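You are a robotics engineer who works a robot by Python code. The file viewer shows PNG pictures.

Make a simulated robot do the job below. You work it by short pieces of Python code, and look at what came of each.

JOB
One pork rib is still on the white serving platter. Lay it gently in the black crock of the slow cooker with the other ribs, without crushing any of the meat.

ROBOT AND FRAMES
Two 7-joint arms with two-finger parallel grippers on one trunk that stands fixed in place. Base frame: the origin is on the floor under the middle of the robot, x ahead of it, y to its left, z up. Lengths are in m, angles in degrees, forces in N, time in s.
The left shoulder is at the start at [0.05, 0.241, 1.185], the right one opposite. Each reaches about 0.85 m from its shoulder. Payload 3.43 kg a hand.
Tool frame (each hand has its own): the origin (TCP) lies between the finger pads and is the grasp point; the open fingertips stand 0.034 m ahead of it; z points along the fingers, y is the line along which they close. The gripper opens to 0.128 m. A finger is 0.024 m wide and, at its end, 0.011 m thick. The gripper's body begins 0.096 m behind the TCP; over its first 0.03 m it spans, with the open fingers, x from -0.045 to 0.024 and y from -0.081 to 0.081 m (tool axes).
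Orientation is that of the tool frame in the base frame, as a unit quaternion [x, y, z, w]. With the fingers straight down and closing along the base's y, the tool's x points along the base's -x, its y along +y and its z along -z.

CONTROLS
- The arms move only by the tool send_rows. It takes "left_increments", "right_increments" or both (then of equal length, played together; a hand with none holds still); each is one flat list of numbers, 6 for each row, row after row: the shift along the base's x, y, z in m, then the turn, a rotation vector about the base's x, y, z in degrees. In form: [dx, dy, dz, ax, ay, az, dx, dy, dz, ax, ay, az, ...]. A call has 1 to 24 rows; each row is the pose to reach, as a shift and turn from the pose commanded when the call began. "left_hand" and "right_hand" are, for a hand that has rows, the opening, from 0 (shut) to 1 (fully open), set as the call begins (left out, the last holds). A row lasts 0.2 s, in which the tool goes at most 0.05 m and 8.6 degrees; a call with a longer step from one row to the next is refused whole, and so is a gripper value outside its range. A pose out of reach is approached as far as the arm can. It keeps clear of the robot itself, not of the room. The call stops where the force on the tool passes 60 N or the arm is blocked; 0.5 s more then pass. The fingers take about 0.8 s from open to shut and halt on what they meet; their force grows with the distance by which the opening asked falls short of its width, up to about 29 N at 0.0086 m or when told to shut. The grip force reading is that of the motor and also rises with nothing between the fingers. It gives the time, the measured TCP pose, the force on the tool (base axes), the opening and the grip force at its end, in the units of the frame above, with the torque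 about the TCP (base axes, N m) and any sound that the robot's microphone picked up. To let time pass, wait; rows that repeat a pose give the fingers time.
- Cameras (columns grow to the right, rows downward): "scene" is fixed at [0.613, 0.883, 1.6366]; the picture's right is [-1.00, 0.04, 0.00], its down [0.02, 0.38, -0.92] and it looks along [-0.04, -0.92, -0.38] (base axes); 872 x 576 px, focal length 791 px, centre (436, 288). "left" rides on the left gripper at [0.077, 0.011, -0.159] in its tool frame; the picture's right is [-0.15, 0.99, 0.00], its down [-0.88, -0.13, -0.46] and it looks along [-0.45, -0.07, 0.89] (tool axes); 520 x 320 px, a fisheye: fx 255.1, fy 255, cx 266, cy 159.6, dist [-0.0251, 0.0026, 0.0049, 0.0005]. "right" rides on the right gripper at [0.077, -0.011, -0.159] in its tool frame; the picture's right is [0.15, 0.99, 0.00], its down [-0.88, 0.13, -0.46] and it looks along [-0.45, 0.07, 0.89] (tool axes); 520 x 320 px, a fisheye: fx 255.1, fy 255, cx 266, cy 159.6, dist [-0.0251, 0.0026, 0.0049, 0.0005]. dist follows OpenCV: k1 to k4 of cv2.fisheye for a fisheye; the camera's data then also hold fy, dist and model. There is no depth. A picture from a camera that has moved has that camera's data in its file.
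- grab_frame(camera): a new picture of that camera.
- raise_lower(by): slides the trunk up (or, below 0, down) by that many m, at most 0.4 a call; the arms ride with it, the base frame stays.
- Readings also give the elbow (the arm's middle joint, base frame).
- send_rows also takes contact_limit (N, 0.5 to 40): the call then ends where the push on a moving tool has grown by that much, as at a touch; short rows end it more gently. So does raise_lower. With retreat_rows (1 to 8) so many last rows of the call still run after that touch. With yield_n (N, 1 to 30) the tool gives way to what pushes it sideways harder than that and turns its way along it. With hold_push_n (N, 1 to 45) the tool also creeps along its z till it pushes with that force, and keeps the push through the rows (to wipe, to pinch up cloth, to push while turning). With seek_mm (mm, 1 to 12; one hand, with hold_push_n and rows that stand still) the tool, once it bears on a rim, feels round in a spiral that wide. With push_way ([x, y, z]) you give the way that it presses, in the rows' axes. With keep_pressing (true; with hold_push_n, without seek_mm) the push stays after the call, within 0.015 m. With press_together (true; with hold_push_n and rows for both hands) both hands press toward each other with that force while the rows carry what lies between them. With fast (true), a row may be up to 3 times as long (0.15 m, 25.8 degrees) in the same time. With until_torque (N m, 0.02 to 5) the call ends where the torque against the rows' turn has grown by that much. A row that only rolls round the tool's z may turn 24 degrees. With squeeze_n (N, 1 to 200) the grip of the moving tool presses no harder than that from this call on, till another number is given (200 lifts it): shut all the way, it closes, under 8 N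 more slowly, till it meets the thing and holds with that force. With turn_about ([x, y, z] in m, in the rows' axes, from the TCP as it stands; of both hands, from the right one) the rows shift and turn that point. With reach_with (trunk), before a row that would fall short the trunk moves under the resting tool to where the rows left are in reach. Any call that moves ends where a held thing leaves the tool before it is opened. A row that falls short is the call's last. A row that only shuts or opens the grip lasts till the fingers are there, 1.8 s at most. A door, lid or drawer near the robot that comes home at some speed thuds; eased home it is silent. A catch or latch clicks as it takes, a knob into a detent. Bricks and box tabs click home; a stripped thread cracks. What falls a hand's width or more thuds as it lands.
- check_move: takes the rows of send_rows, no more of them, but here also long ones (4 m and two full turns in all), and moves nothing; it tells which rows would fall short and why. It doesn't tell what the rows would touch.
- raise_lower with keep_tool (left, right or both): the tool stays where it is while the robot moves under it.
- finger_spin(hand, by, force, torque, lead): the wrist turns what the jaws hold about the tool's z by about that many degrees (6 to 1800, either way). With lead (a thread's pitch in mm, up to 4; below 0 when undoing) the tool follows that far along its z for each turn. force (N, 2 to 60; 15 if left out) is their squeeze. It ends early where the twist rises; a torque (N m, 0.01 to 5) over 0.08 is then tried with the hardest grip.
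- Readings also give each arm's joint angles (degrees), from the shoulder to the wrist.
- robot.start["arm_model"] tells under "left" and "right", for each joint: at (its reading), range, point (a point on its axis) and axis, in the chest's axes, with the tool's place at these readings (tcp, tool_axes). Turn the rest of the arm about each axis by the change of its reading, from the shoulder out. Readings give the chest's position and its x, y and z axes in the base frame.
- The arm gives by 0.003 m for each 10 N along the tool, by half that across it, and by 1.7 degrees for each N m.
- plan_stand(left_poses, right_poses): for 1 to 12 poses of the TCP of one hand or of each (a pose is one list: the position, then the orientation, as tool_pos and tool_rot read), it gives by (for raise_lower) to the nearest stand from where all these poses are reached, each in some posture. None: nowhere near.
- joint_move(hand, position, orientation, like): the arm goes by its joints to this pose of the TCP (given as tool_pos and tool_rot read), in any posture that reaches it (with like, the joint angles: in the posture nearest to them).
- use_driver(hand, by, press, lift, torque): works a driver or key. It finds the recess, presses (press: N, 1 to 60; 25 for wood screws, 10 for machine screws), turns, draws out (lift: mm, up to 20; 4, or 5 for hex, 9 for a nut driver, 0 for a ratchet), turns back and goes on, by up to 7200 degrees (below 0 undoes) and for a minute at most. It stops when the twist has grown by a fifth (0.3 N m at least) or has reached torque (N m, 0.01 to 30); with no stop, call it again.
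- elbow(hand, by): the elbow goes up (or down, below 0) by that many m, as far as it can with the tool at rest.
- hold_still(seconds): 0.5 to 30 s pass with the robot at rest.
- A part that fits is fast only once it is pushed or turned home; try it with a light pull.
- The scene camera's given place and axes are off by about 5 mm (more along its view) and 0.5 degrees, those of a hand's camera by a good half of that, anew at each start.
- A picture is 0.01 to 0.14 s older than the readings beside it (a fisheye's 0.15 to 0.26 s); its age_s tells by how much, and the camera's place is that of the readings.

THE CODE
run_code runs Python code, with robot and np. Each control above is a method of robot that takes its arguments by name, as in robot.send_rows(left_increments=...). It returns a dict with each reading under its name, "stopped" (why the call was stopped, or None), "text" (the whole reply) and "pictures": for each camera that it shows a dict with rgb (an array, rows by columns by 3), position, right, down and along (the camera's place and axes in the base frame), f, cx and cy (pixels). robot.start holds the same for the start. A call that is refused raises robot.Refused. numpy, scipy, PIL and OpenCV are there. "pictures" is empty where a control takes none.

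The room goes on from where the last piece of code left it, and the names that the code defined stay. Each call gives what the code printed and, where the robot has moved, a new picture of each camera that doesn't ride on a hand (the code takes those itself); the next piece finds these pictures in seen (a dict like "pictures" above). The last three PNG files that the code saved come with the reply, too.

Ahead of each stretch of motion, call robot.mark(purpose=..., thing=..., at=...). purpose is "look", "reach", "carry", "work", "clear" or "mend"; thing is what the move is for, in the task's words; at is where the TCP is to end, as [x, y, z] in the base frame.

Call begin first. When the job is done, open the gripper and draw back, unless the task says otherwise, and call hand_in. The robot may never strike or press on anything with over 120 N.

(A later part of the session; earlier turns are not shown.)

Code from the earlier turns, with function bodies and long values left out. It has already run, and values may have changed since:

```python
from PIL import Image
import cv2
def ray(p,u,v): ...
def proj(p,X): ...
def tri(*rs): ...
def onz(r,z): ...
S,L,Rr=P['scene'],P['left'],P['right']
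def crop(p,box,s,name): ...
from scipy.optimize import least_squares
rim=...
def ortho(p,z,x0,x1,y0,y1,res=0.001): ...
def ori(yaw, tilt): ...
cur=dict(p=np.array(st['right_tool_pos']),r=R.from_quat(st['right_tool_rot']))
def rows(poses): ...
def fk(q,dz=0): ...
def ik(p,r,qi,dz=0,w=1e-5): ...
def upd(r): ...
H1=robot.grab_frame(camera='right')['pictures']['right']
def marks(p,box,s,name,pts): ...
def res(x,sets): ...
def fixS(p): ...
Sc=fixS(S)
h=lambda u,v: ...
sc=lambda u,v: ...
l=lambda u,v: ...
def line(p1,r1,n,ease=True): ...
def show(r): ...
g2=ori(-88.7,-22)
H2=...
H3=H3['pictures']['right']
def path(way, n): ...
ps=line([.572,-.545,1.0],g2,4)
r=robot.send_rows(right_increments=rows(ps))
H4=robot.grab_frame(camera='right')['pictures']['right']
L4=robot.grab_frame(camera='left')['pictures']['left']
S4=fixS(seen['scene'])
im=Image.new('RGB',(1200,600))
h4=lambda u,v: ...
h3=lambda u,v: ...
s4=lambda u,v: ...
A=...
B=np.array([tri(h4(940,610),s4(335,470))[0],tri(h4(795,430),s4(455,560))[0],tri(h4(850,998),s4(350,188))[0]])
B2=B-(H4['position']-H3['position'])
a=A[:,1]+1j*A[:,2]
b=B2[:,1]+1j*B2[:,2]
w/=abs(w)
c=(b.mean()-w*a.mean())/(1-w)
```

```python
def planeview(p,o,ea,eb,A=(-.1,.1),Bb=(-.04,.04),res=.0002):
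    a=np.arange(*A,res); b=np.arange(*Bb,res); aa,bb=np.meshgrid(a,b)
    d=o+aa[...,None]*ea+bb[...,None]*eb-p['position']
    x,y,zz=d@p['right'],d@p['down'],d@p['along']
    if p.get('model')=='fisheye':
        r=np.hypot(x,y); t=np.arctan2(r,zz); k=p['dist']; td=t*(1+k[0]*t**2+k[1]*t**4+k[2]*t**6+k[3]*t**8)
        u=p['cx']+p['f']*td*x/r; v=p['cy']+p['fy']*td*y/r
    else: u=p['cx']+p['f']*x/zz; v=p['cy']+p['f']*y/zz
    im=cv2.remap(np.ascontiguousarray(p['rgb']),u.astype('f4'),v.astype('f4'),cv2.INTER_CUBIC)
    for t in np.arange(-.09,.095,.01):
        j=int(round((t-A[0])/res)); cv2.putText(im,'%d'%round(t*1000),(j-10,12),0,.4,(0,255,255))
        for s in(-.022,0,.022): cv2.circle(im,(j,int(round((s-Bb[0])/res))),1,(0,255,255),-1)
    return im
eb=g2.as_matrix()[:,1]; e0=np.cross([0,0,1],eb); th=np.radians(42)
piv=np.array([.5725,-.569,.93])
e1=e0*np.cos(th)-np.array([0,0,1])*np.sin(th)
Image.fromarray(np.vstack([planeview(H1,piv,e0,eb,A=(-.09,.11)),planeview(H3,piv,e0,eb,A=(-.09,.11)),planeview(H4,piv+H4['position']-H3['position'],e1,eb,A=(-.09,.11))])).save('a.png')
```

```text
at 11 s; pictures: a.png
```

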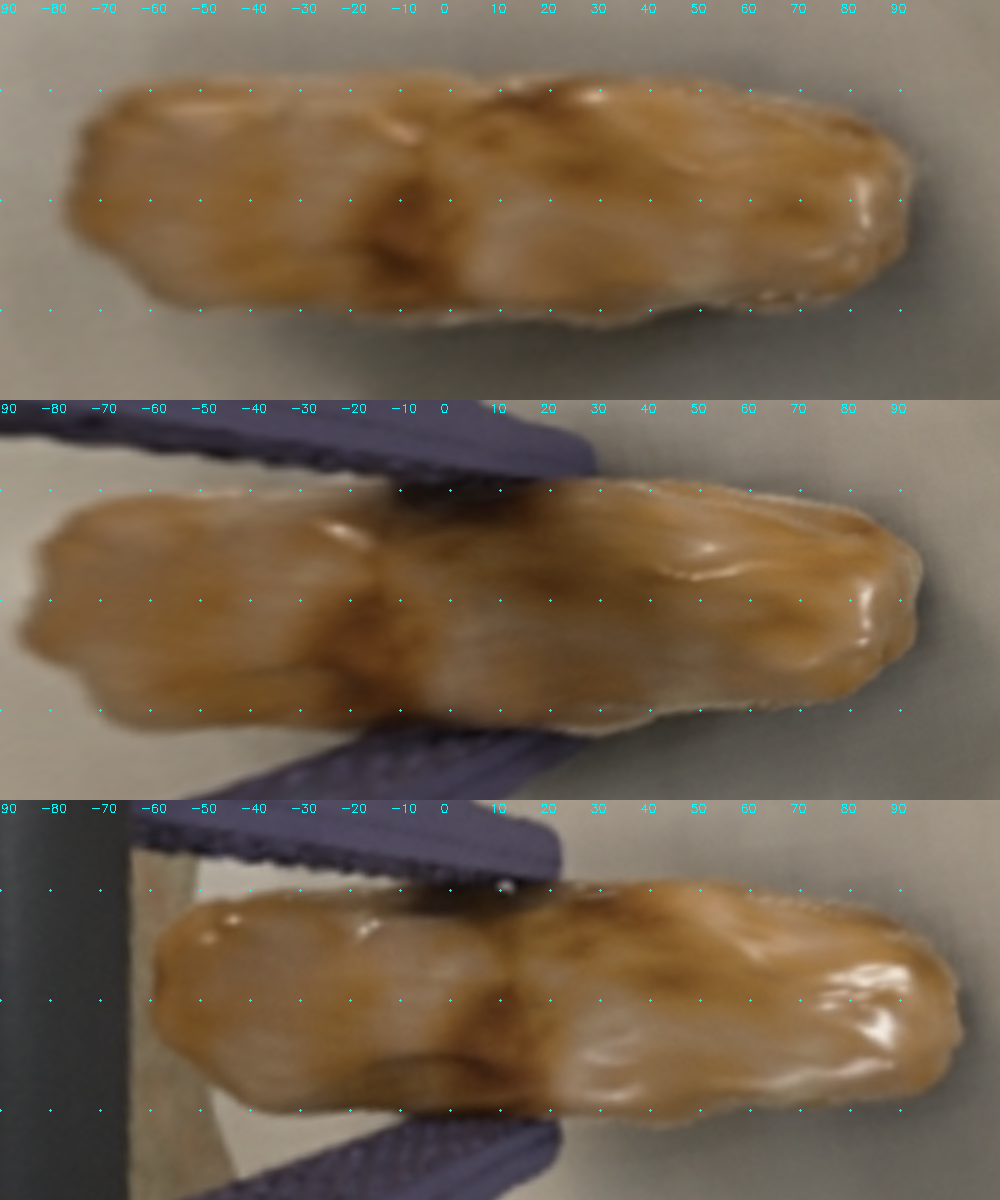

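```python
robot.mark(purpose='mend',thing='pork rib',at=[.572,-.548,.956])
r=robot.hold_still(seconds=0.8); show(r)
H5=robot.grab_frame(camera='right')['pictures']['right']
print(np.abs(H5['rgb'].astype(float)-H4['rgb'])[30:220,230:310].mean())
ps=line([.572,-.548,.957],g2,8,False)
r=robot.send_rows(right_increments=rows(ps),contact_limit=4); show(r); cur['p'],cur['r']=ps[-1]
if r['stopped']: upd(r)
H6=robot.grab_frame(camera='right')['pictures']['right']; L6=robot.grab_frame(camera='left')['pictures']['left']
crop(H6,(0,0,520,320),2,'a.png')
Image.fromarray(np.vstack([planeview(H_,piv,e0,eb,A=(-.09,.11)) for H_ in (H3,H6)])).save('b.png')
```

```text
{'stopped': None, 'clock': 11.4, 'right_tool_pos': [0.5726, -0.5465, 0.9992], 'right_tool_rot': [0.687, 0.702, -0.134, 0.136], 'right_wrist_force': [0.9, 0.1, -1.5], 'right_mean force': [-0.05, -0.14, -1.73], 'right_moment': [0.04, -0.02, -0.03], 'right_grip_width': 0.0433, 'right_finger_force': 5.5, 'right_joint angles': [86.7, 47.9, -75.8, 52.8, -121.2, 98.5, -90.5], 'right_elbow': [0.2678, -0.456, 1.1809], 'chest position': [0.0002, -0.0002, 1.1872]}
3.9805701754385967
{'stopped': None, 'clock': 13.7, 'right_tool_pos': [0.5713, -0.5471, 0.9571], 'right_tool_rot': [0.687, 0.702, -0.134, 0.136], 'right_wrist_force': [-0.3, -0.1, -1.9], 'right_moment': [0.05, 0.0, -0.02], 'right_grip_width': 0.0432, 'right_finger_force': 5.1, 'right_joint angles': [82.2, 48.3, -76.3, 53.1, -120.9, 94.0, -88.7], 'right_elbow': [0.2674, -0.46, 1.1641], "right joints allow a turn about the tool's z of": [270.0, -80.0], 'chest position': [0.0002, -0.0001, 1.1872]}
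at 14 s; pictures: scene, a.png, b.png
```

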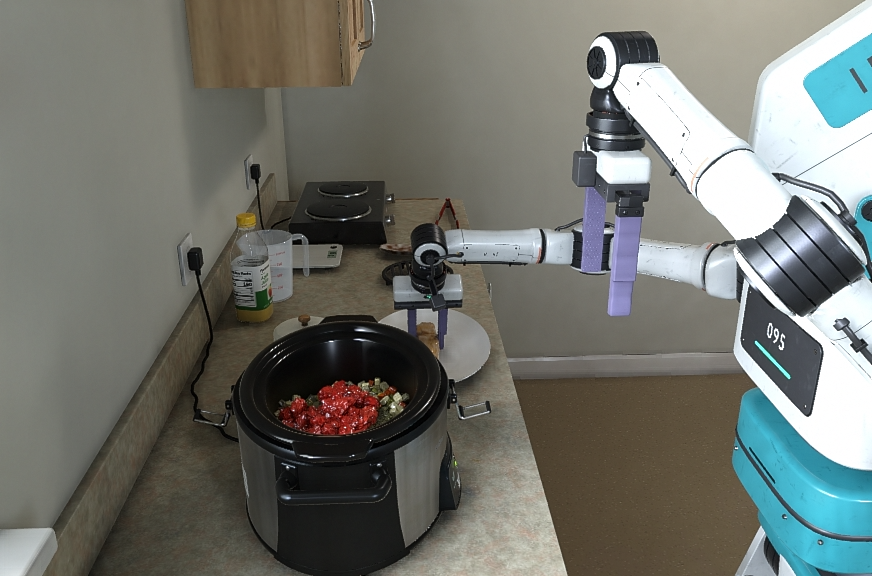

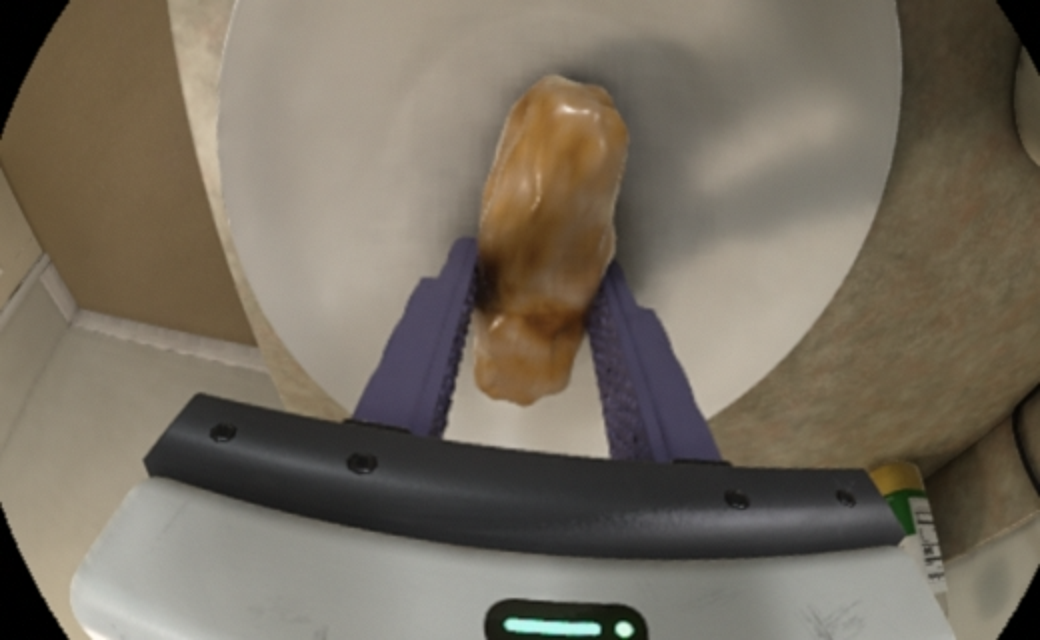

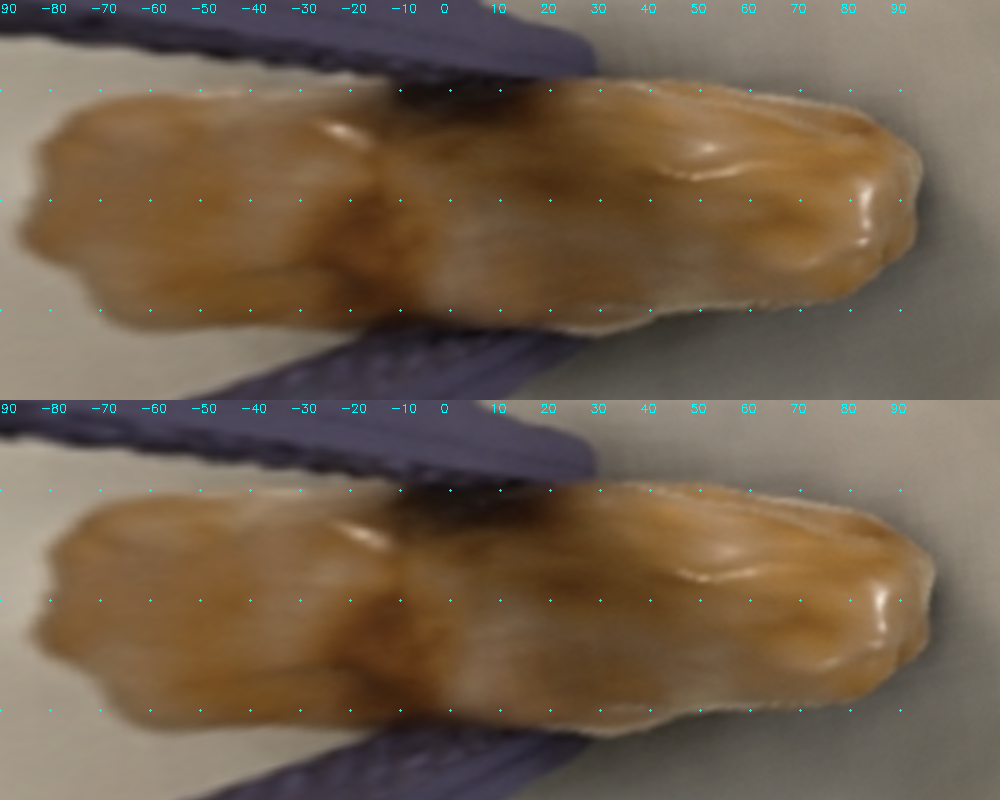

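```python
G2=np.array([.5718,-.535,.949])
robot.mark(purpose='mend',thing='pork rib',at=G2.tolist())
ps=line([.572,-.548,.9535],g2,1,False)
r=robot.send_rows(right_increments=rows(ps),contact_limit=4); show(r); cur['p'],cur['r']=ps[-1]
if r['stopped']: upd(r)
r=robot.send_rows(right_increments=[0]*6,right_hand=0.46); show(r)
ps=line(G2,g2,4,False)
r=robot.send_rows(right_increments=rows(ps),contact_limit=3); show(r); cur['p'],cur['r']=ps[-1]
if r['stopped']: upd(r)
H7=robot.grab_frame(camera='right')['pictures']['right']
crop(H7,(0,0,520,320),2,'a.png')
Image.fromarray(np.vstack([planeview(H_,piv,e0,eb,A=(-.09,.11)) for H_ in (H2,H7)])).save('b.png')
```

```text
{'stopped': "stopped in row 1 (right hand): the force on the tool changed by as much as was asked; the commanded pose now lies on the row's line, as far along as the tool got", 'clock': 14.7, 'right_tool_pos': [0.5713, -0.5471, 0.9568], 'right_tool_rot': [0.686, 0.702, -0.134, 0.136], 'right_wrist_force': [-1.1, 0.1, -0.4], 'right_moment': [0.01, -0.05, 0.01], 'right_grip_width': 0.0432, 'right_finger_force': 5.2, 'right_joint angles': [82.2, 48.3, -76.4, 53.2, -121.0, 93.9, -88.6], 'right_elbow': [0.2674, -0.46, 1.1641], "right joints allow a turn about the tool's z of": [270.0, -80.0], 'chest position': [0.0001, -0.0, 1.1871]}
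{'stopped': "stopped in row 1 (right hand): the force on the tool changed by as much as was asked; the commanded pose now lies on the row's line, as far along as the tool got", 'clock': 14.7, 'right_tool_pos': [0.5713, -0.5471, 0.9568], 'right_tool_rot': [0.686, 0.702, -0.134, 0.136], 'right_wrist_force': [-1.1, 0.1, -0.4], 'right_moment': [0.01, -0.05, 0.01], 'right_grip_width': 0.0432, 'right_finger_force': 5.2, 'right_joint angles': [82.2, 48.3, -76.4, 53.2, -121.0, 93.9, -88.6], 'right_elbow': [0.2674, -0.46, 1.1641], "right joints allow a turn about the tool's z of": [270.0, -80.0], 'chest position': [0.0001, -0.0, 1.1871]}
{'stopped': None, 'clock': 15.2, 'right_tool_pos': [0.5712, -0.5472, 0.9567], 'right_tool_rot': [0.686, 0.702, -0.134, 0.137], 'right_wrist_force': [0.3, 0.6, 0.3], 'right_mean force': [-0.37, -0.05, 0.16], 'right_moment': [0.01, -0.02, -0.01], 'right_grip_width': 0.0589, 'right_finger_force': 0.0, 'right_joint angles': [82.2, 48.3, -76.4, 53.2, -121.0, 93.9, -88.6], 'right_elbow': [0.2661, -0.4593, 1.1637], "right joints allow a turn about the tool's z of": [270.0, -80.0], 'chest position': [0.0001, -0.0, 1.1872]}
{'stopped': "stopped in row 4 (right hand): the force on the tool changed by as much as was asked; the commanded pose now lies on the row's line, as far along as the tool got", 'clock': 16.6, 'right_tool_pos': [0.571, -0.5407, 0.9522], 'right_tool_rot': [0.686, 0.702, -0.134, 0.136], 'right_wrist_force': [0.5, 0.8, 0.5], 'right_moment': [0.02, -0.02, -0.03], 'right_grip_width': 0.0591, 'right_finger_force': 0.1, 'right_joint angles': [81.7, 48.2, -76.4, 54.3, -120.9, 94.1, -87.4], 'right_elbow': [0.2691, -0.4581, 1.16], "right joints allow a turn about the tool's z of": [270.0, -80.0], 'chest position': [0.0, -0.0, 1.1871]}
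{'stopped': "stopped in row 4 (right hand): the force on the tool changed by as much as was asked; the commanded pose now lies on the row's line, as far along as the tool got", 'clock': 16.6, 'right_tool_pos': [0.571, -0.5407, 0.9522], 'right_tool_rot': [0.686, 0.702, -0.134, 0.136], 'right_wrist_force': [0.5, 0.8, 0.5], 'right_moment': [0.02, -0.02, -0.03], 'right_grip_width': 0.0591, 'right_finger_force': 0.1, 'right_joint angles': [81.7, 48.2, -76.4, 54.3, -120.9, 94.1, -87.4], 'right_elbow': [0.2691, -0.4581, 1.16], "right joints allow a turn about the tool's z of": [270.0, -80.0], 'chest position': [0.0, -0.0, 1.1871]}
at 17 s; pictures: scene, a.png, b.png
```

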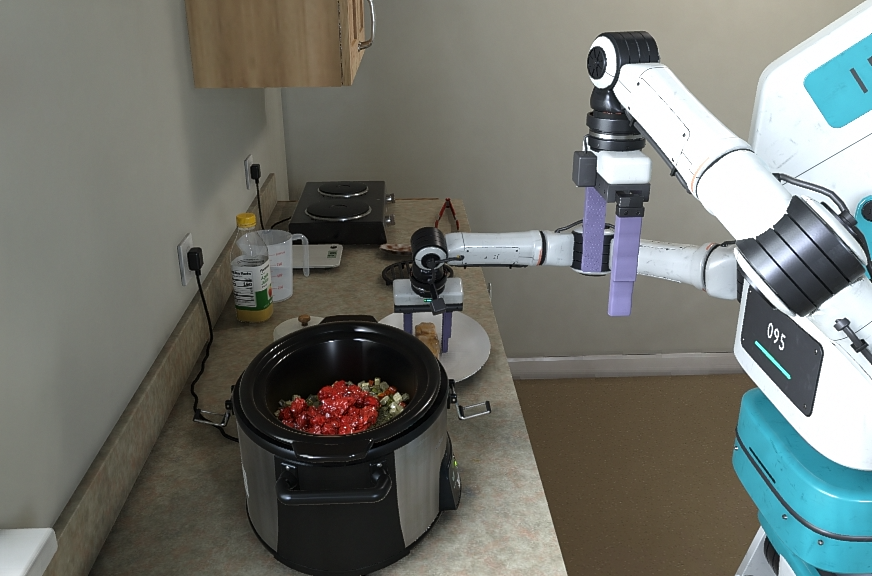

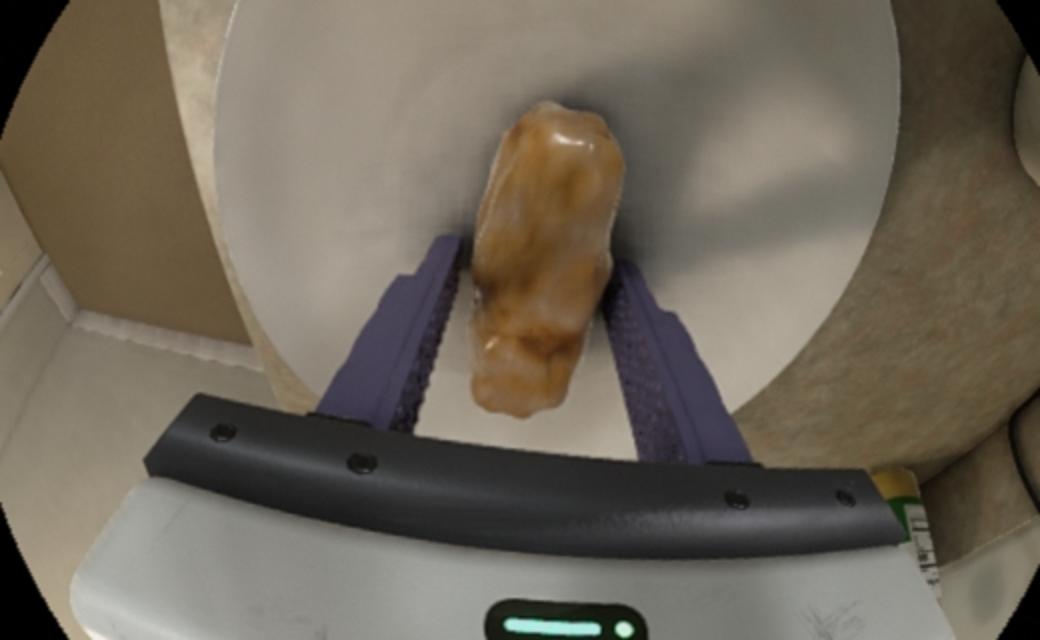

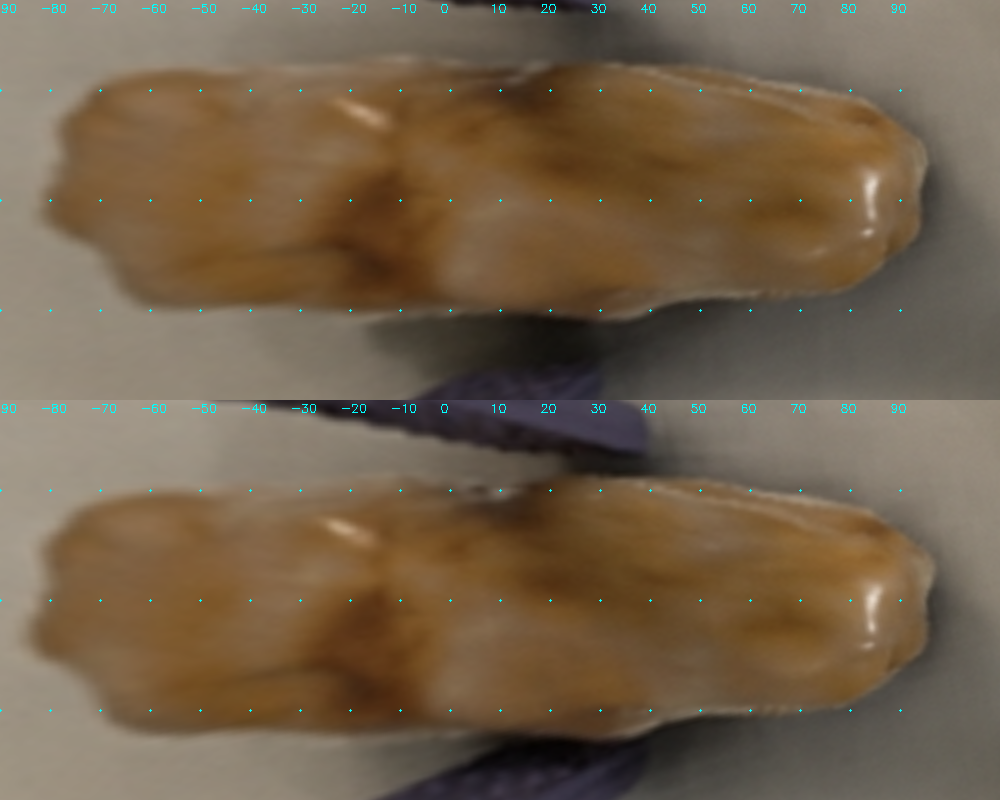

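```python
G2=np.array([.5725,-.535,.9538])
robot.mark(purpose='mend',thing='pork rib',at=G2.tolist())
cur['r']=g2
ps=line(G2,g2,1,False)
r=robot.send_rows(right_increments=rows(ps)); show(r); cur['p'],cur['r']=ps[-1]
r=robot.send_rows(right_increments=[0]*6,right_hand=0,squeeze_n=7.5); show(r)
H8=robot.grab_frame(camera='right')['pictures']['right']
robot.mark(purpose='carry',thing='pork rib',at=(G2+[0,0,.025]).tolist())
ps=line(G2+[0,0,.025],g2,4)
r=robot.send_rows(right_increments=rows(ps)); show(r); cur['p'],cur['r']=ps[-1]
H9=robot.grab_frame(camera='right')['pictures']['right']; L9=robot.grab_frame(camera='left')['pictures']['left']
def pair(a,b,name):
    im=Image.new('RGB',(1120,840))
    for i,p_ in enumerate((a,b)):
        im.paste(Image.fromarray(p_['rgb']).crop((200,20,340,230)).resize((560,840),Image.BICUBIC),(560*i,0))
    im.save(name)
pair(H8,H9,'a.png'); crop(L9,(20,120,150,240),6,'b.png')
```

```text
{'stopped': None, 'clock': 17.2, 'right_tool_pos': [0.5748, -0.5353, 0.9528], 'right_tool_rot': [0.686, 0.702, -0.134, 0.136], 'right_wrist_force': [0.0, 1.1, -0.3], 'right_moment': [0.02, 0.0, 0.01], 'right_grip_width': 0.0591, 'right_finger_force': 0.0, 'right_joint angles': [81.9, 47.6, -76.5, 54.0, -121.0, 94.3, -87.1], 'right_elbow': [0.274, -0.4546, 1.1576], "right joints allow a turn about the tool's z of": [270.0, -80.0], 'chest position': [0.0002, 0.0002, 1.1871]}
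{'stopped': None, 'clock': 18.7, 'right_tool_pos': [0.5746, -0.5353, 0.9529], 'right_tool_rot': [0.686, 0.702, -0.134, 0.136], 'right_wrist_force': [0.2, -0.4, -0.2], 'right_mean force': [-0.21, 0.06, 0.13], 'right_moment': [0.01, -0.01, 0.01], 'right_grip_width': 0.0431, 'right_finger_force': 5.1, 'right_joint angles': [81.9, 47.6, -76.5, 54.1, -121.0, 94.4, -87.1], 'right_elbow': [0.274, -0.4546, 1.1576], "right joints allow a turn about the tool's z of": [270.0, -80.0], 'chest position': [0.0001, -0.0, 1.1871]}
{'stopped': None, 'clock': 19.8, 'right_tool_pos': [0.575, -0.5362, 0.9791], 'right_tool_rot': [0.686, 0.702, -0.134, 0.136], 'right_wrist_force': [0.0, -0.5, -1.8], 'right_moment': [0.04, -0.02, 0.0], 'right_grip_width': 0.0428, 'right_finger_force': 4.5, 'right_joint angles': [84.6, 47.4, -76.2, 53.8, -120.9, 96.9, -88.2], 'right_elbow': [0.2741, -0.4546, 1.1685], "right joints allow a turn about the tool's z of": [270.0, -80.0], 'chest position': [0.0003, -0.0001, 1.1871]}
at 20 s; pictures: scene, a.png, b.png
```

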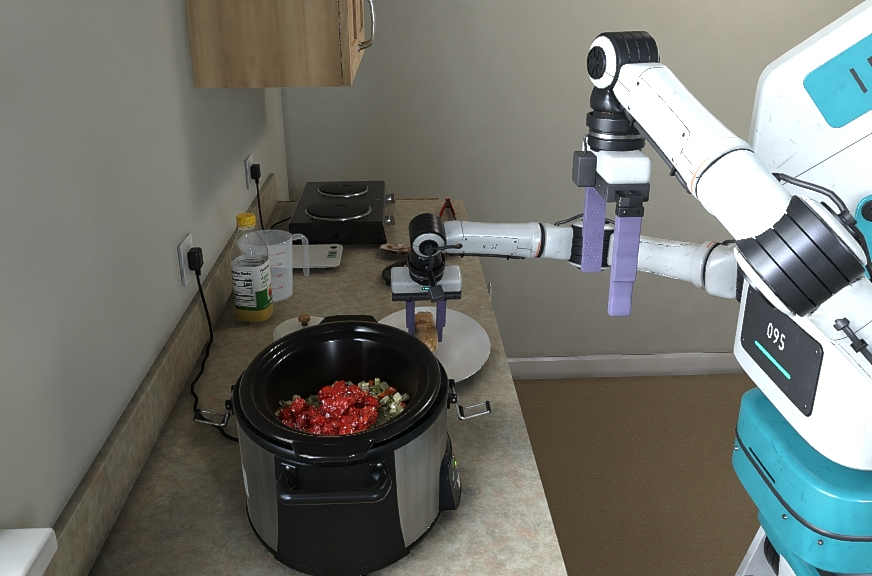

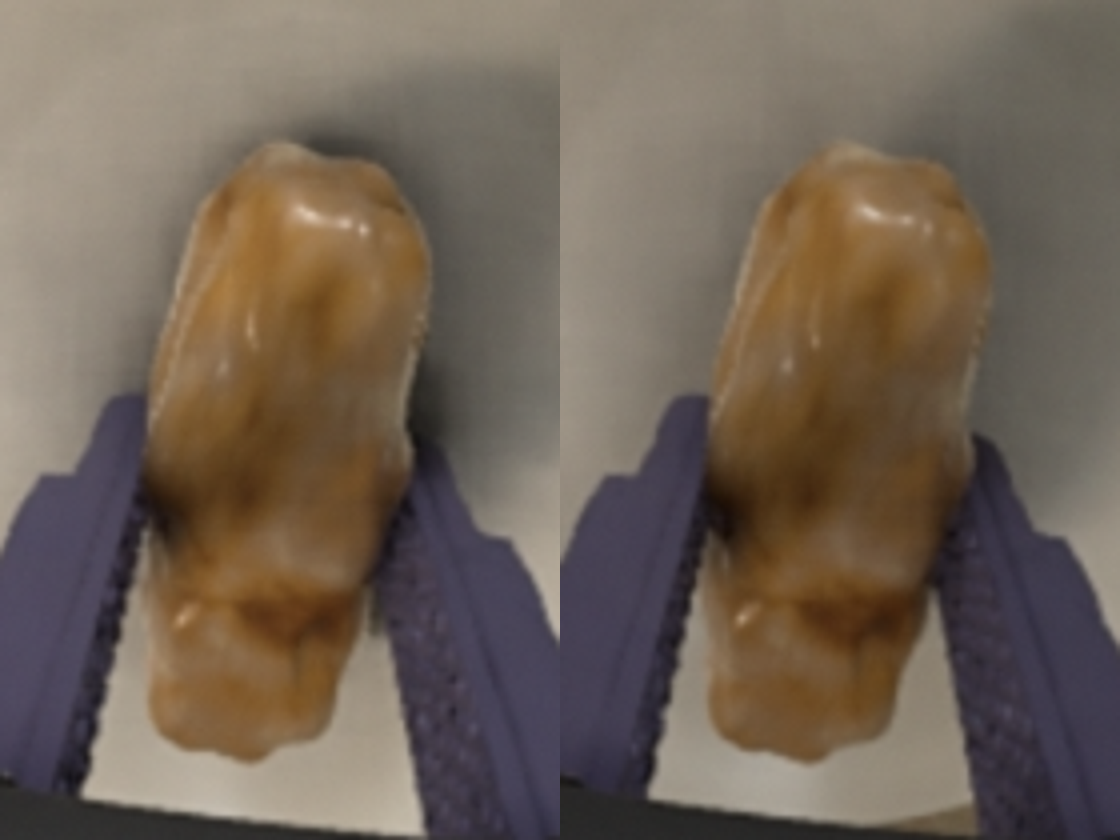

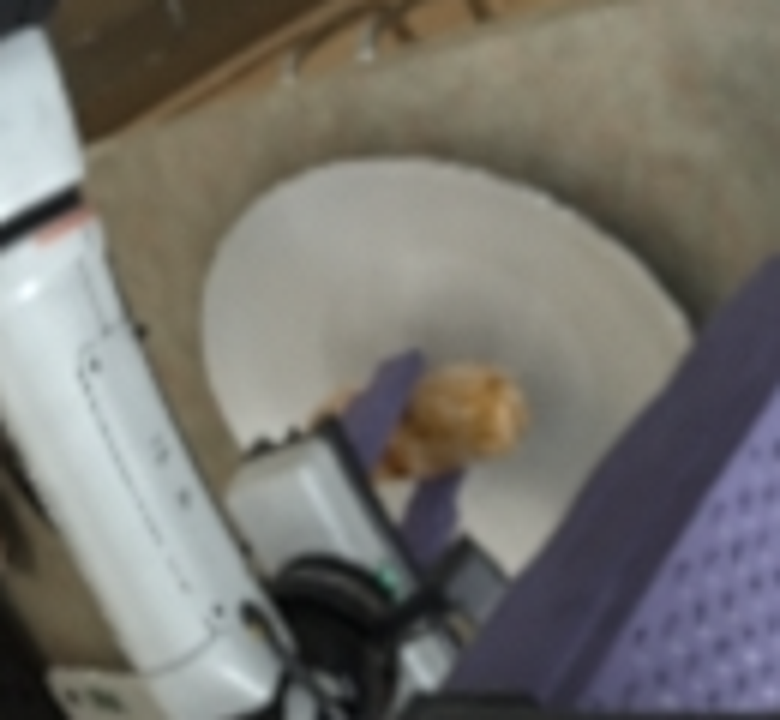

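```python
cur['p']=np.array([.5748,-.5355,.9785])
end=[.672,-.13,1.19]
ps=path([(cur['p'],-88.7,-22),([.575,-.525,1.08],-87,-22),([.58,-.45,1.18],-75,-22),([.615,-.31,1.205],-52,-22),(end,-25,-22)],22)
c=robot.check_move(right_increments=rows(ps))['text']; print(c)
if 'short' not in c:
    robot.mark(purpose='carry',thing='pork rib',at=end)
    r=robot.send_rows(right_increments=rows(ps)); show(r); cur['p'],cur['r']=ps[-1]
    H10=robot.grab_frame(camera='right')['pictures']['right']; L10=robot.grab_frame(camera='left')['pictures']['left']
    S10=fixS(robot.grab_frame(camera='scene')['pictures']['scene'])
    crop(H10,(60,0,460,240),3,'a.png'); crop(L10,(0,0,520,320),2,'b.png'); crop(S10,(220,230,520,470),4,'c.png')
```

```text
every row is in reach
{'stopped': None, 'clock': 24.7, 'right_tool_pos': [0.6723, -0.1297, 1.1902], 'right_tool_rot': [0.213, 0.958, -0.042, 0.188], 'right_wrist_force': [0.5, 0.0, -2.2], 'right_moment': [0.01, 0.03, -0.03], 'right_grip_width': 0.0428, 'right_finger_force': 4.6, 'right_joint angles': [111.9, -1.2, -88.5, 26.7, -98.8, 96.4, -129.3], 'right_elbow': [0.3401, -0.2173, 1.3008], "right joints allow a turn about the tool's z of": [300.0, -40.0], 'chest position': [0.0003, -0.0003, 1.1874]}
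at 25 s; pictures: scene, a.png, b.png, c.png
```

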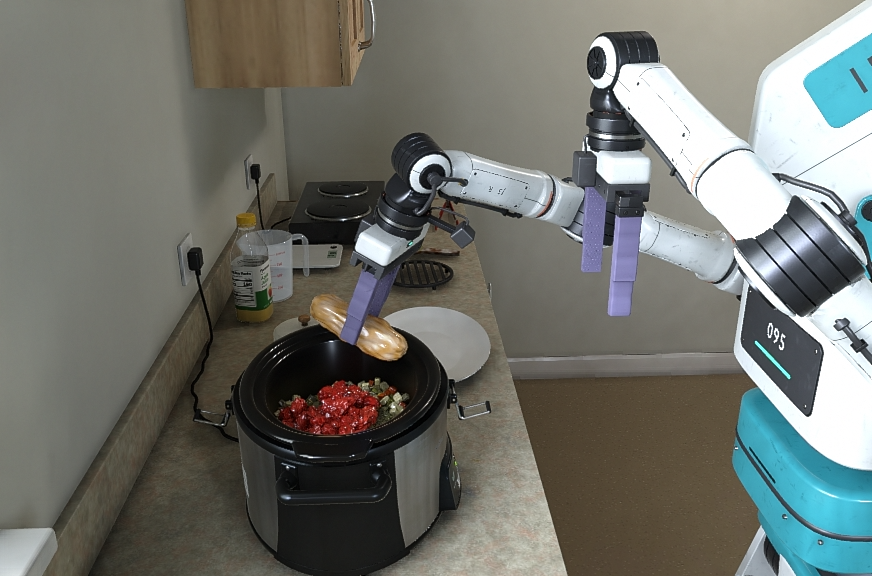

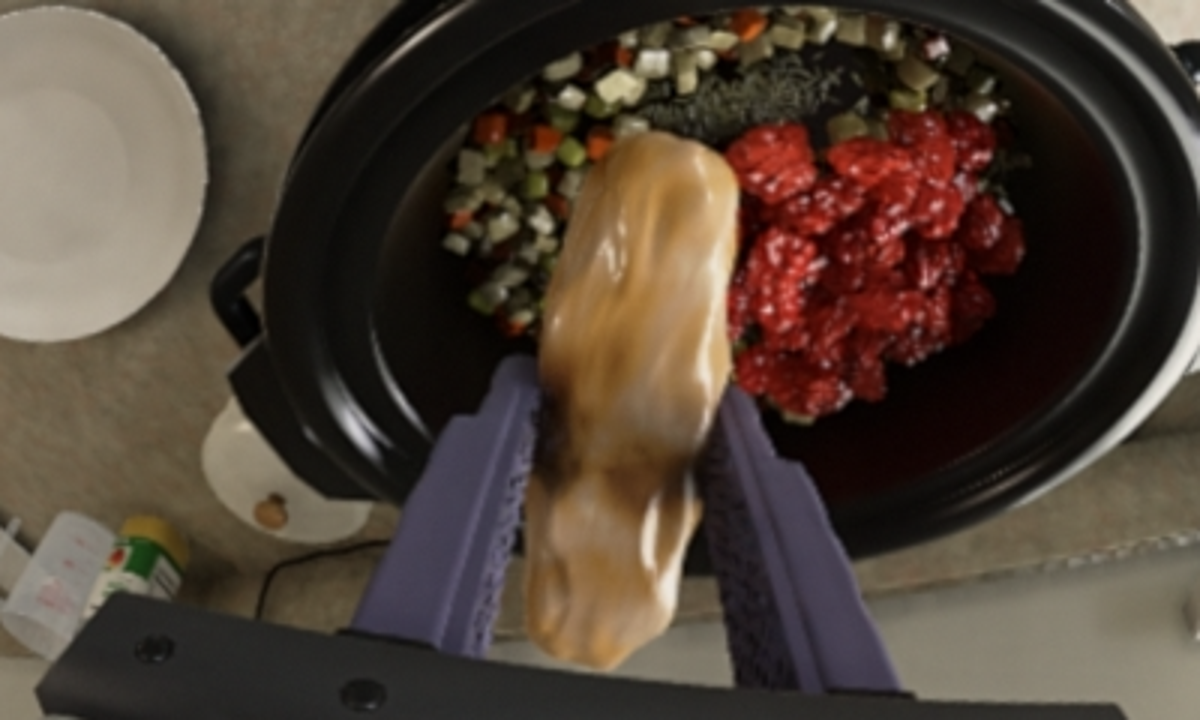

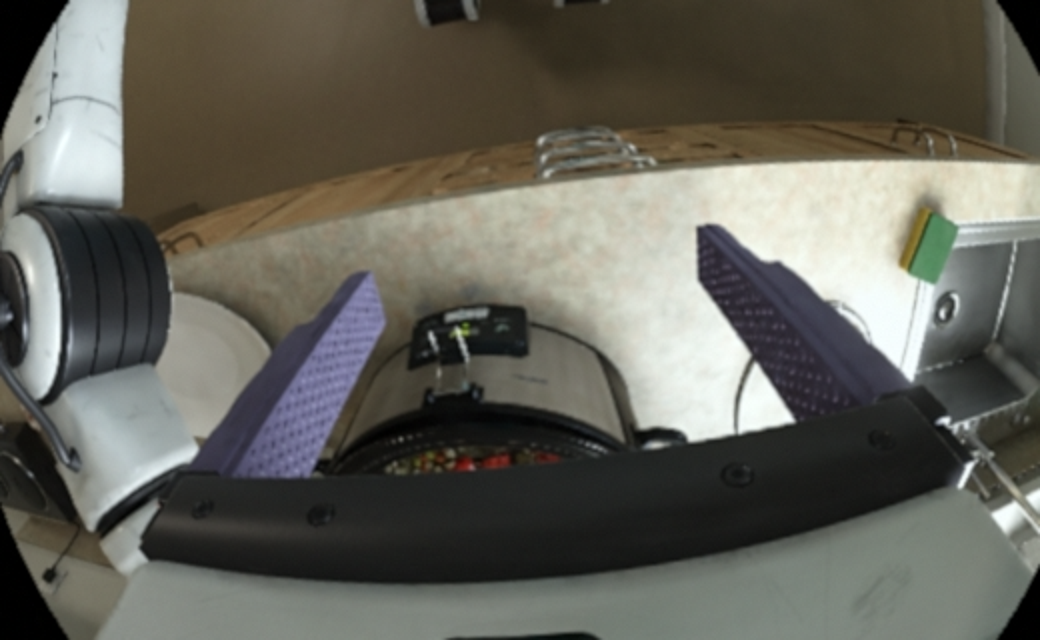

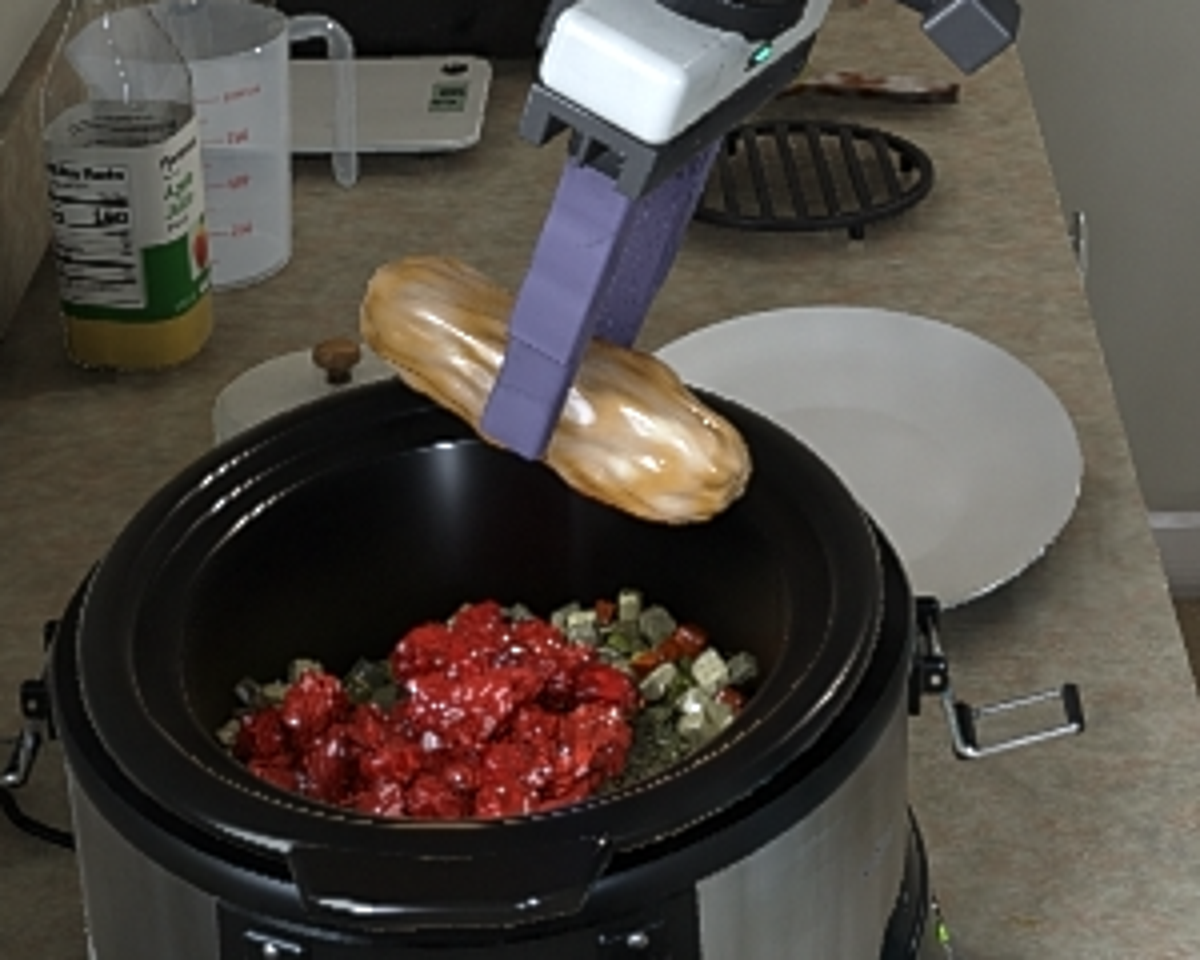

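```python
h10=lambda u,v: ray(H10,60+u/3-.5,v/3-.5); s10=lambda u,v: ray(S10,220+u/4-.5,230+v/4-.5)
for n,a,b in [('white big',(620,87),(710,672)),('carrot',(545,138),(645,662)),('carrot2',(490,128),(690,637)),('onion',(652,63),(692,702)),('tomato',(770,160),(600,740)),('herb',(700,110),(655,740)),('rib near',(665,140),(735,490)),('rib far',(595,665),(372,290))]:
    print(n,tri(h10(*a),s10(*b)))
innerH=[(372,330),(400,200),(490,100),(600,40),(860,8),(1000,50),(1110,140),(1140,250),(1095,370),(980,460),(850,515),(430,440)]
innerS=[(182,650),(220,560),(330,480),(520,440),(700,490),(800,600),(760,720),(640,790),(470,820),(300,795),(210,730)]
def resE(x,rs_):
    o=[]; c,s_=np.cos(x[5]),np.sin(x[5])
    for r_ in rs_:
        d=onz(r_,x[2])[:2]-x[:2]; a=c*d[0]+s_*d[1]; b=-s_*d[0]+c*d[1]
        o.append((np.hypot(a/x[3],b/x[4])-1)*.12)
    return o
s=least_squares(resE,[.7,-.1,1.09,.1,.135,0],args=([h10(*a) for a in innerH]+[s10(*a) for a in innerS],)); print('inner',s.x,np.std(s.fun))
outH=[(265,290),(300,160),(390,55),(290,410),(370,490),(850,558),(1000,512),(1130,410),(1195,300),(1170,90)]
s=least_squares(resE,[.7,-.1,1.1,.14,.18,0],args=([h10(*a) for a in outH]+[ray(Sc,*a) for a in rim],)); print('outer',s.x,np.std(s.fun))
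def br(im): return (255*(im/255.)**.7).astype('u1')
Image.fromarray(br(np.vstack([np.hstack([ortho(p_,z,.59,.82,-.27,.06,0.0006) for p_ in (H10,Sc)]) for z in (.97,.99,1.01)]))).save('a.png')
```

```text
white big (array([ 0.627, -0.125,  1.055]), [0.0012, 0.0012])
carrot (array([ 0.649, -0.162,  1.037]), [0.0023, 0.0023])
carrot2 (array([ 0.635, -0.179,  1.039]), [0.0004, 0.0004])
onion (array([ 0.629, -0.114,  1.047]), [0.0039, 0.0039])
tomato (array([ 0.667, -0.081,  1.055]), [0.0022, 0.0022])
herb (array([ 0.648, -0.102,  1.041]), [0.0016, 0.0016])
rib near (array([ 0.617, -0.106,  1.139]), [0.0009, 0.0009])
rib far (array([ 0.745, -0.16 ,  1.197]), [0.0037, 0.0037])
inner [ 0.703 -0.093  1.101  0.107  0.138 -0.001] 0.004444175522529734
outer [ 0.703 -0.102  1.107  0.14   0.179  0.07 ] 0.00280372219342473
at 25 s; pictures: a.png
```

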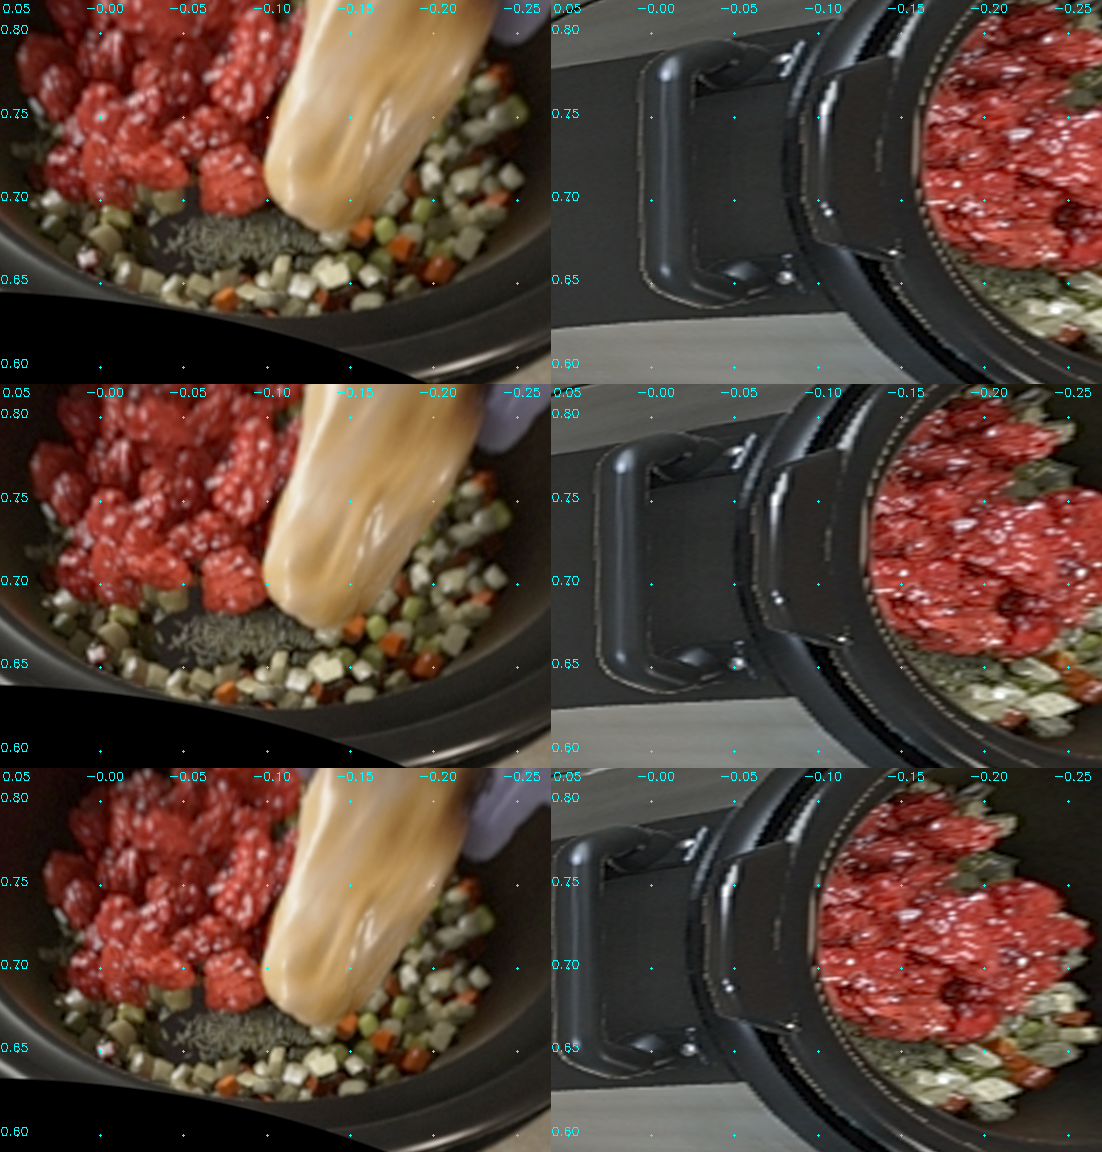

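```python
Image.fromarray(br(np.vstack([np.hstack([ortho(p_,z,.58,.82,-.25,.06,0.0006) for p_ in (H10,Sc)]) for z in (1.04,1.065)]))).save('a.png')
ey=cur['r'].as_matrix()[:,1]; ef=np.cross(ey,[0,0,1])
Image.fromarray(planeview(S10,cur['p'],-ef,np.array([0,0,-1.]),A=(-.11,.09),Bb=(-.04,.08))).save('b.png')
for yw,tl in((-25,-22),(-30,-22),(-35,-22),(-25,-18),(-20,-18)):
    ps=[([.692,-.092,1.15],ori(yw,tl)),([.692,-.092,1.09],ori(yw,tl)),([.692,-.092,1.03],ori(yw,tl))]
    print(yw,tl,robot.check_move(right_increments=rows(ps))['text'])
```

```text
-25 -22 right hand would fall short: row 1 (row 1: the arm is stretched; short by 0.02 m and 0.0 degrees; another posture of the arm reaches the last pose; with reach_with the robot looks for a place from which the rows are in reach)
-30 -22 right hand would fall short: row 1, 2 (row 1: the arm is stretched; short by 0.03 m and 2.0 degrees; another posture of the arm reaches the last pose; with reach_with the robot looks for a place from which the rows are in reach)
-35 -22 right hand would fall short: row 1, 2 (row 1: the arm is stretched; short by 0.037 m and 6.0 degrees; another posture of the arm reaches the last pose; with reach_with the robot looks for a place from which the rows are in reach)
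-25 -18 right hand would fall short: row 1, 2 (row 1: the arm is stretched; short by 0.039 m and 3.0 degrees; another posture of the arm reaches the last pose; with reach_with the robot looks for a place from which the rows are in reach)
-20 -18 right hand would fall short: row 1, 2 (row 1: the arm is stretched; short by 0.036 m and 4.0 degrees; another posture of the arm reaches the last pose; with reach_with the robot looks for a place from which the rows are in reach)
at 25 s; pictures: scene, a.png, b.png
```

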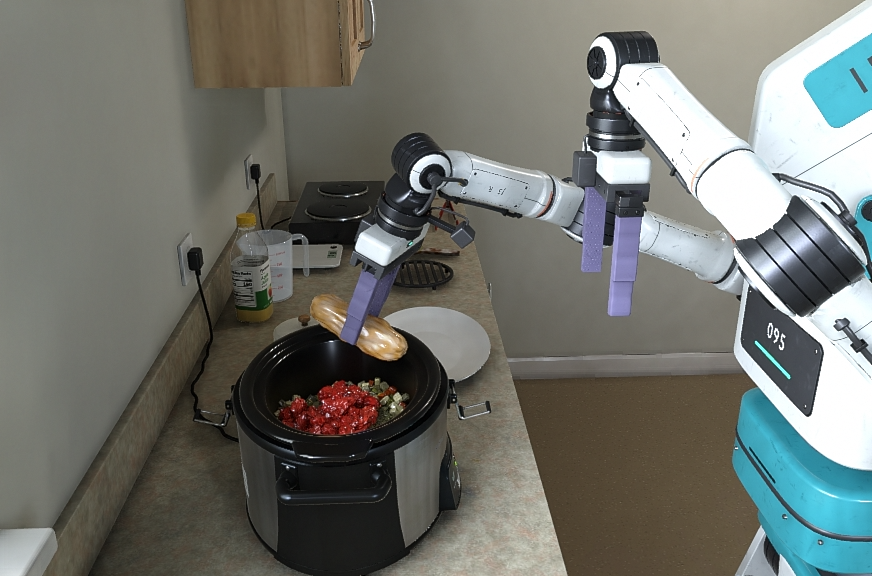

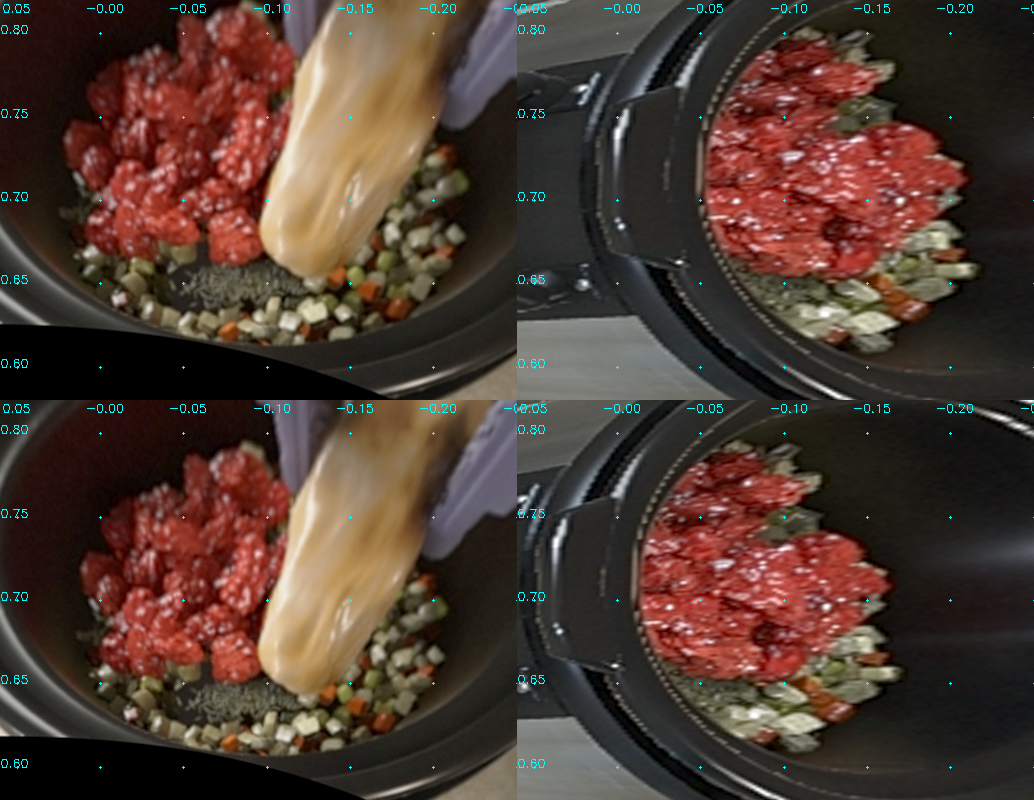

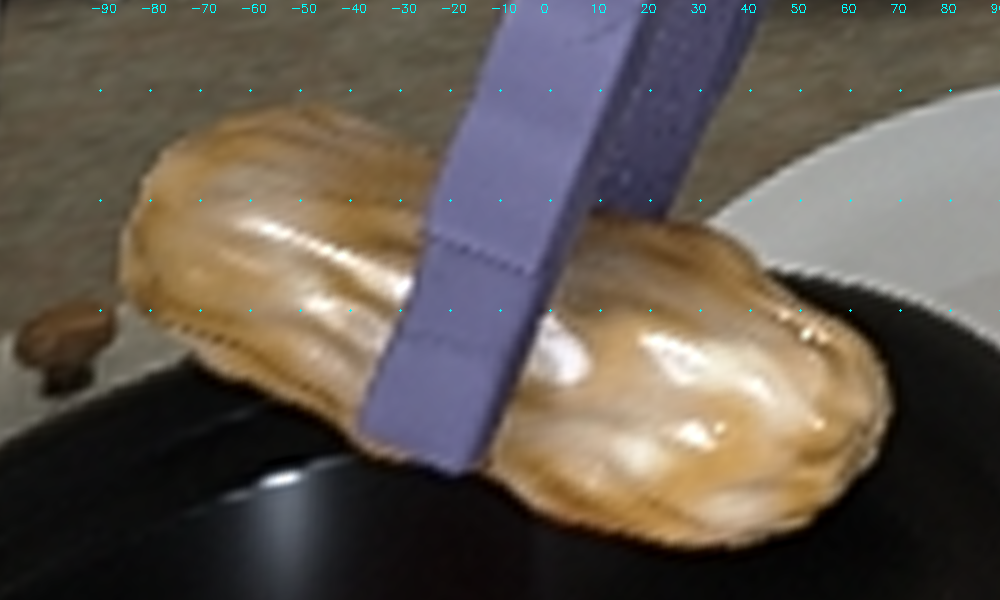

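```python
g3=ori(-27,-22); T=np.array([.684,-.113,1.135])
ps=line(T,g3,5)
c=robot.check_move(right_increments=rows(ps+[(T-[0,0,.05],g3)]))['text']; print(c)
def look():
    Hh=robot.grab_frame(camera='right')['pictures']['right']; Ss=fixS(robot.grab_frame(camera='scene')['pictures']['scene'])
    crop(Hh,(60,0,460,240),3,'a.png'); crop(Ss,(220,260,500,470),4,'b.png'); return Hh,Ss
if 'short' not in c:
    robot.mark(purpose='carry',thing='pork rib',at=[.684,-.113,1.10])
    r=robot.send_rows(right_increments=rows(ps)); show(r); cur['p'],cur['r']=ps[-1]
    ps=line(T-[0,0,.035],g3,14,False)
    r=robot.send_rows(right_increments=rows(ps),contact_limit=3); show(r); cur['p'],cur['r']=ps[-1]
    if r['stopped']: cur['p']=np.array(r['right_tool_pos'])
    H11,S11=look()
```

```text
every row is in reach
{'stopped': None, 'clock': 26.0, 'right_tool_pos': [0.6845, -0.1139, 1.1336], 'right_tool_rot': [0.229, 0.955, -0.045, 0.185], 'right_wrist_force': [-0.6, -0.5, -2.2], 'right_moment': [0.01, 0.03, -0.01], 'right_grip_width': 0.0428, 'right_finger_force': 4.7, 'right_joint angles': [106.8, -2.8, -90.0, 27.1, -100.1, 92.3, -124.8], 'right_elbow': [0.3425, -0.2063, 1.2754], "right joints allow a turn about the tool's z of": [300.0, -40.0], 'chest position': [0.0003, -0.0003, 1.1874]}
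{'stopped': None, 'clock': 29.1, 'right_tool_pos': [0.6836, -0.1146, 1.1005], 'right_tool_rot': [0.229, 0.955, -0.044, 0.186], 'right_wrist_force': [-1.1, 0.1, -0.8], 'right_moment': [0.02, 0.0, 0.01], 'right_grip_width': 0.0428, 'right_finger_force': 5.1, 'right_joint angles': [103.7, 0.9, -90.9, 35.1, -100.8, 89.9, -120.0], 'right_elbow': [0.3551, -0.2261, 1.2582], "right joints allow a turn about the tool's z of": [290.0, -50.0], 'chest position': [0.0004, -0.0, 1.1874]}
at 30 s; pictures: scene, a.png, b.png
```

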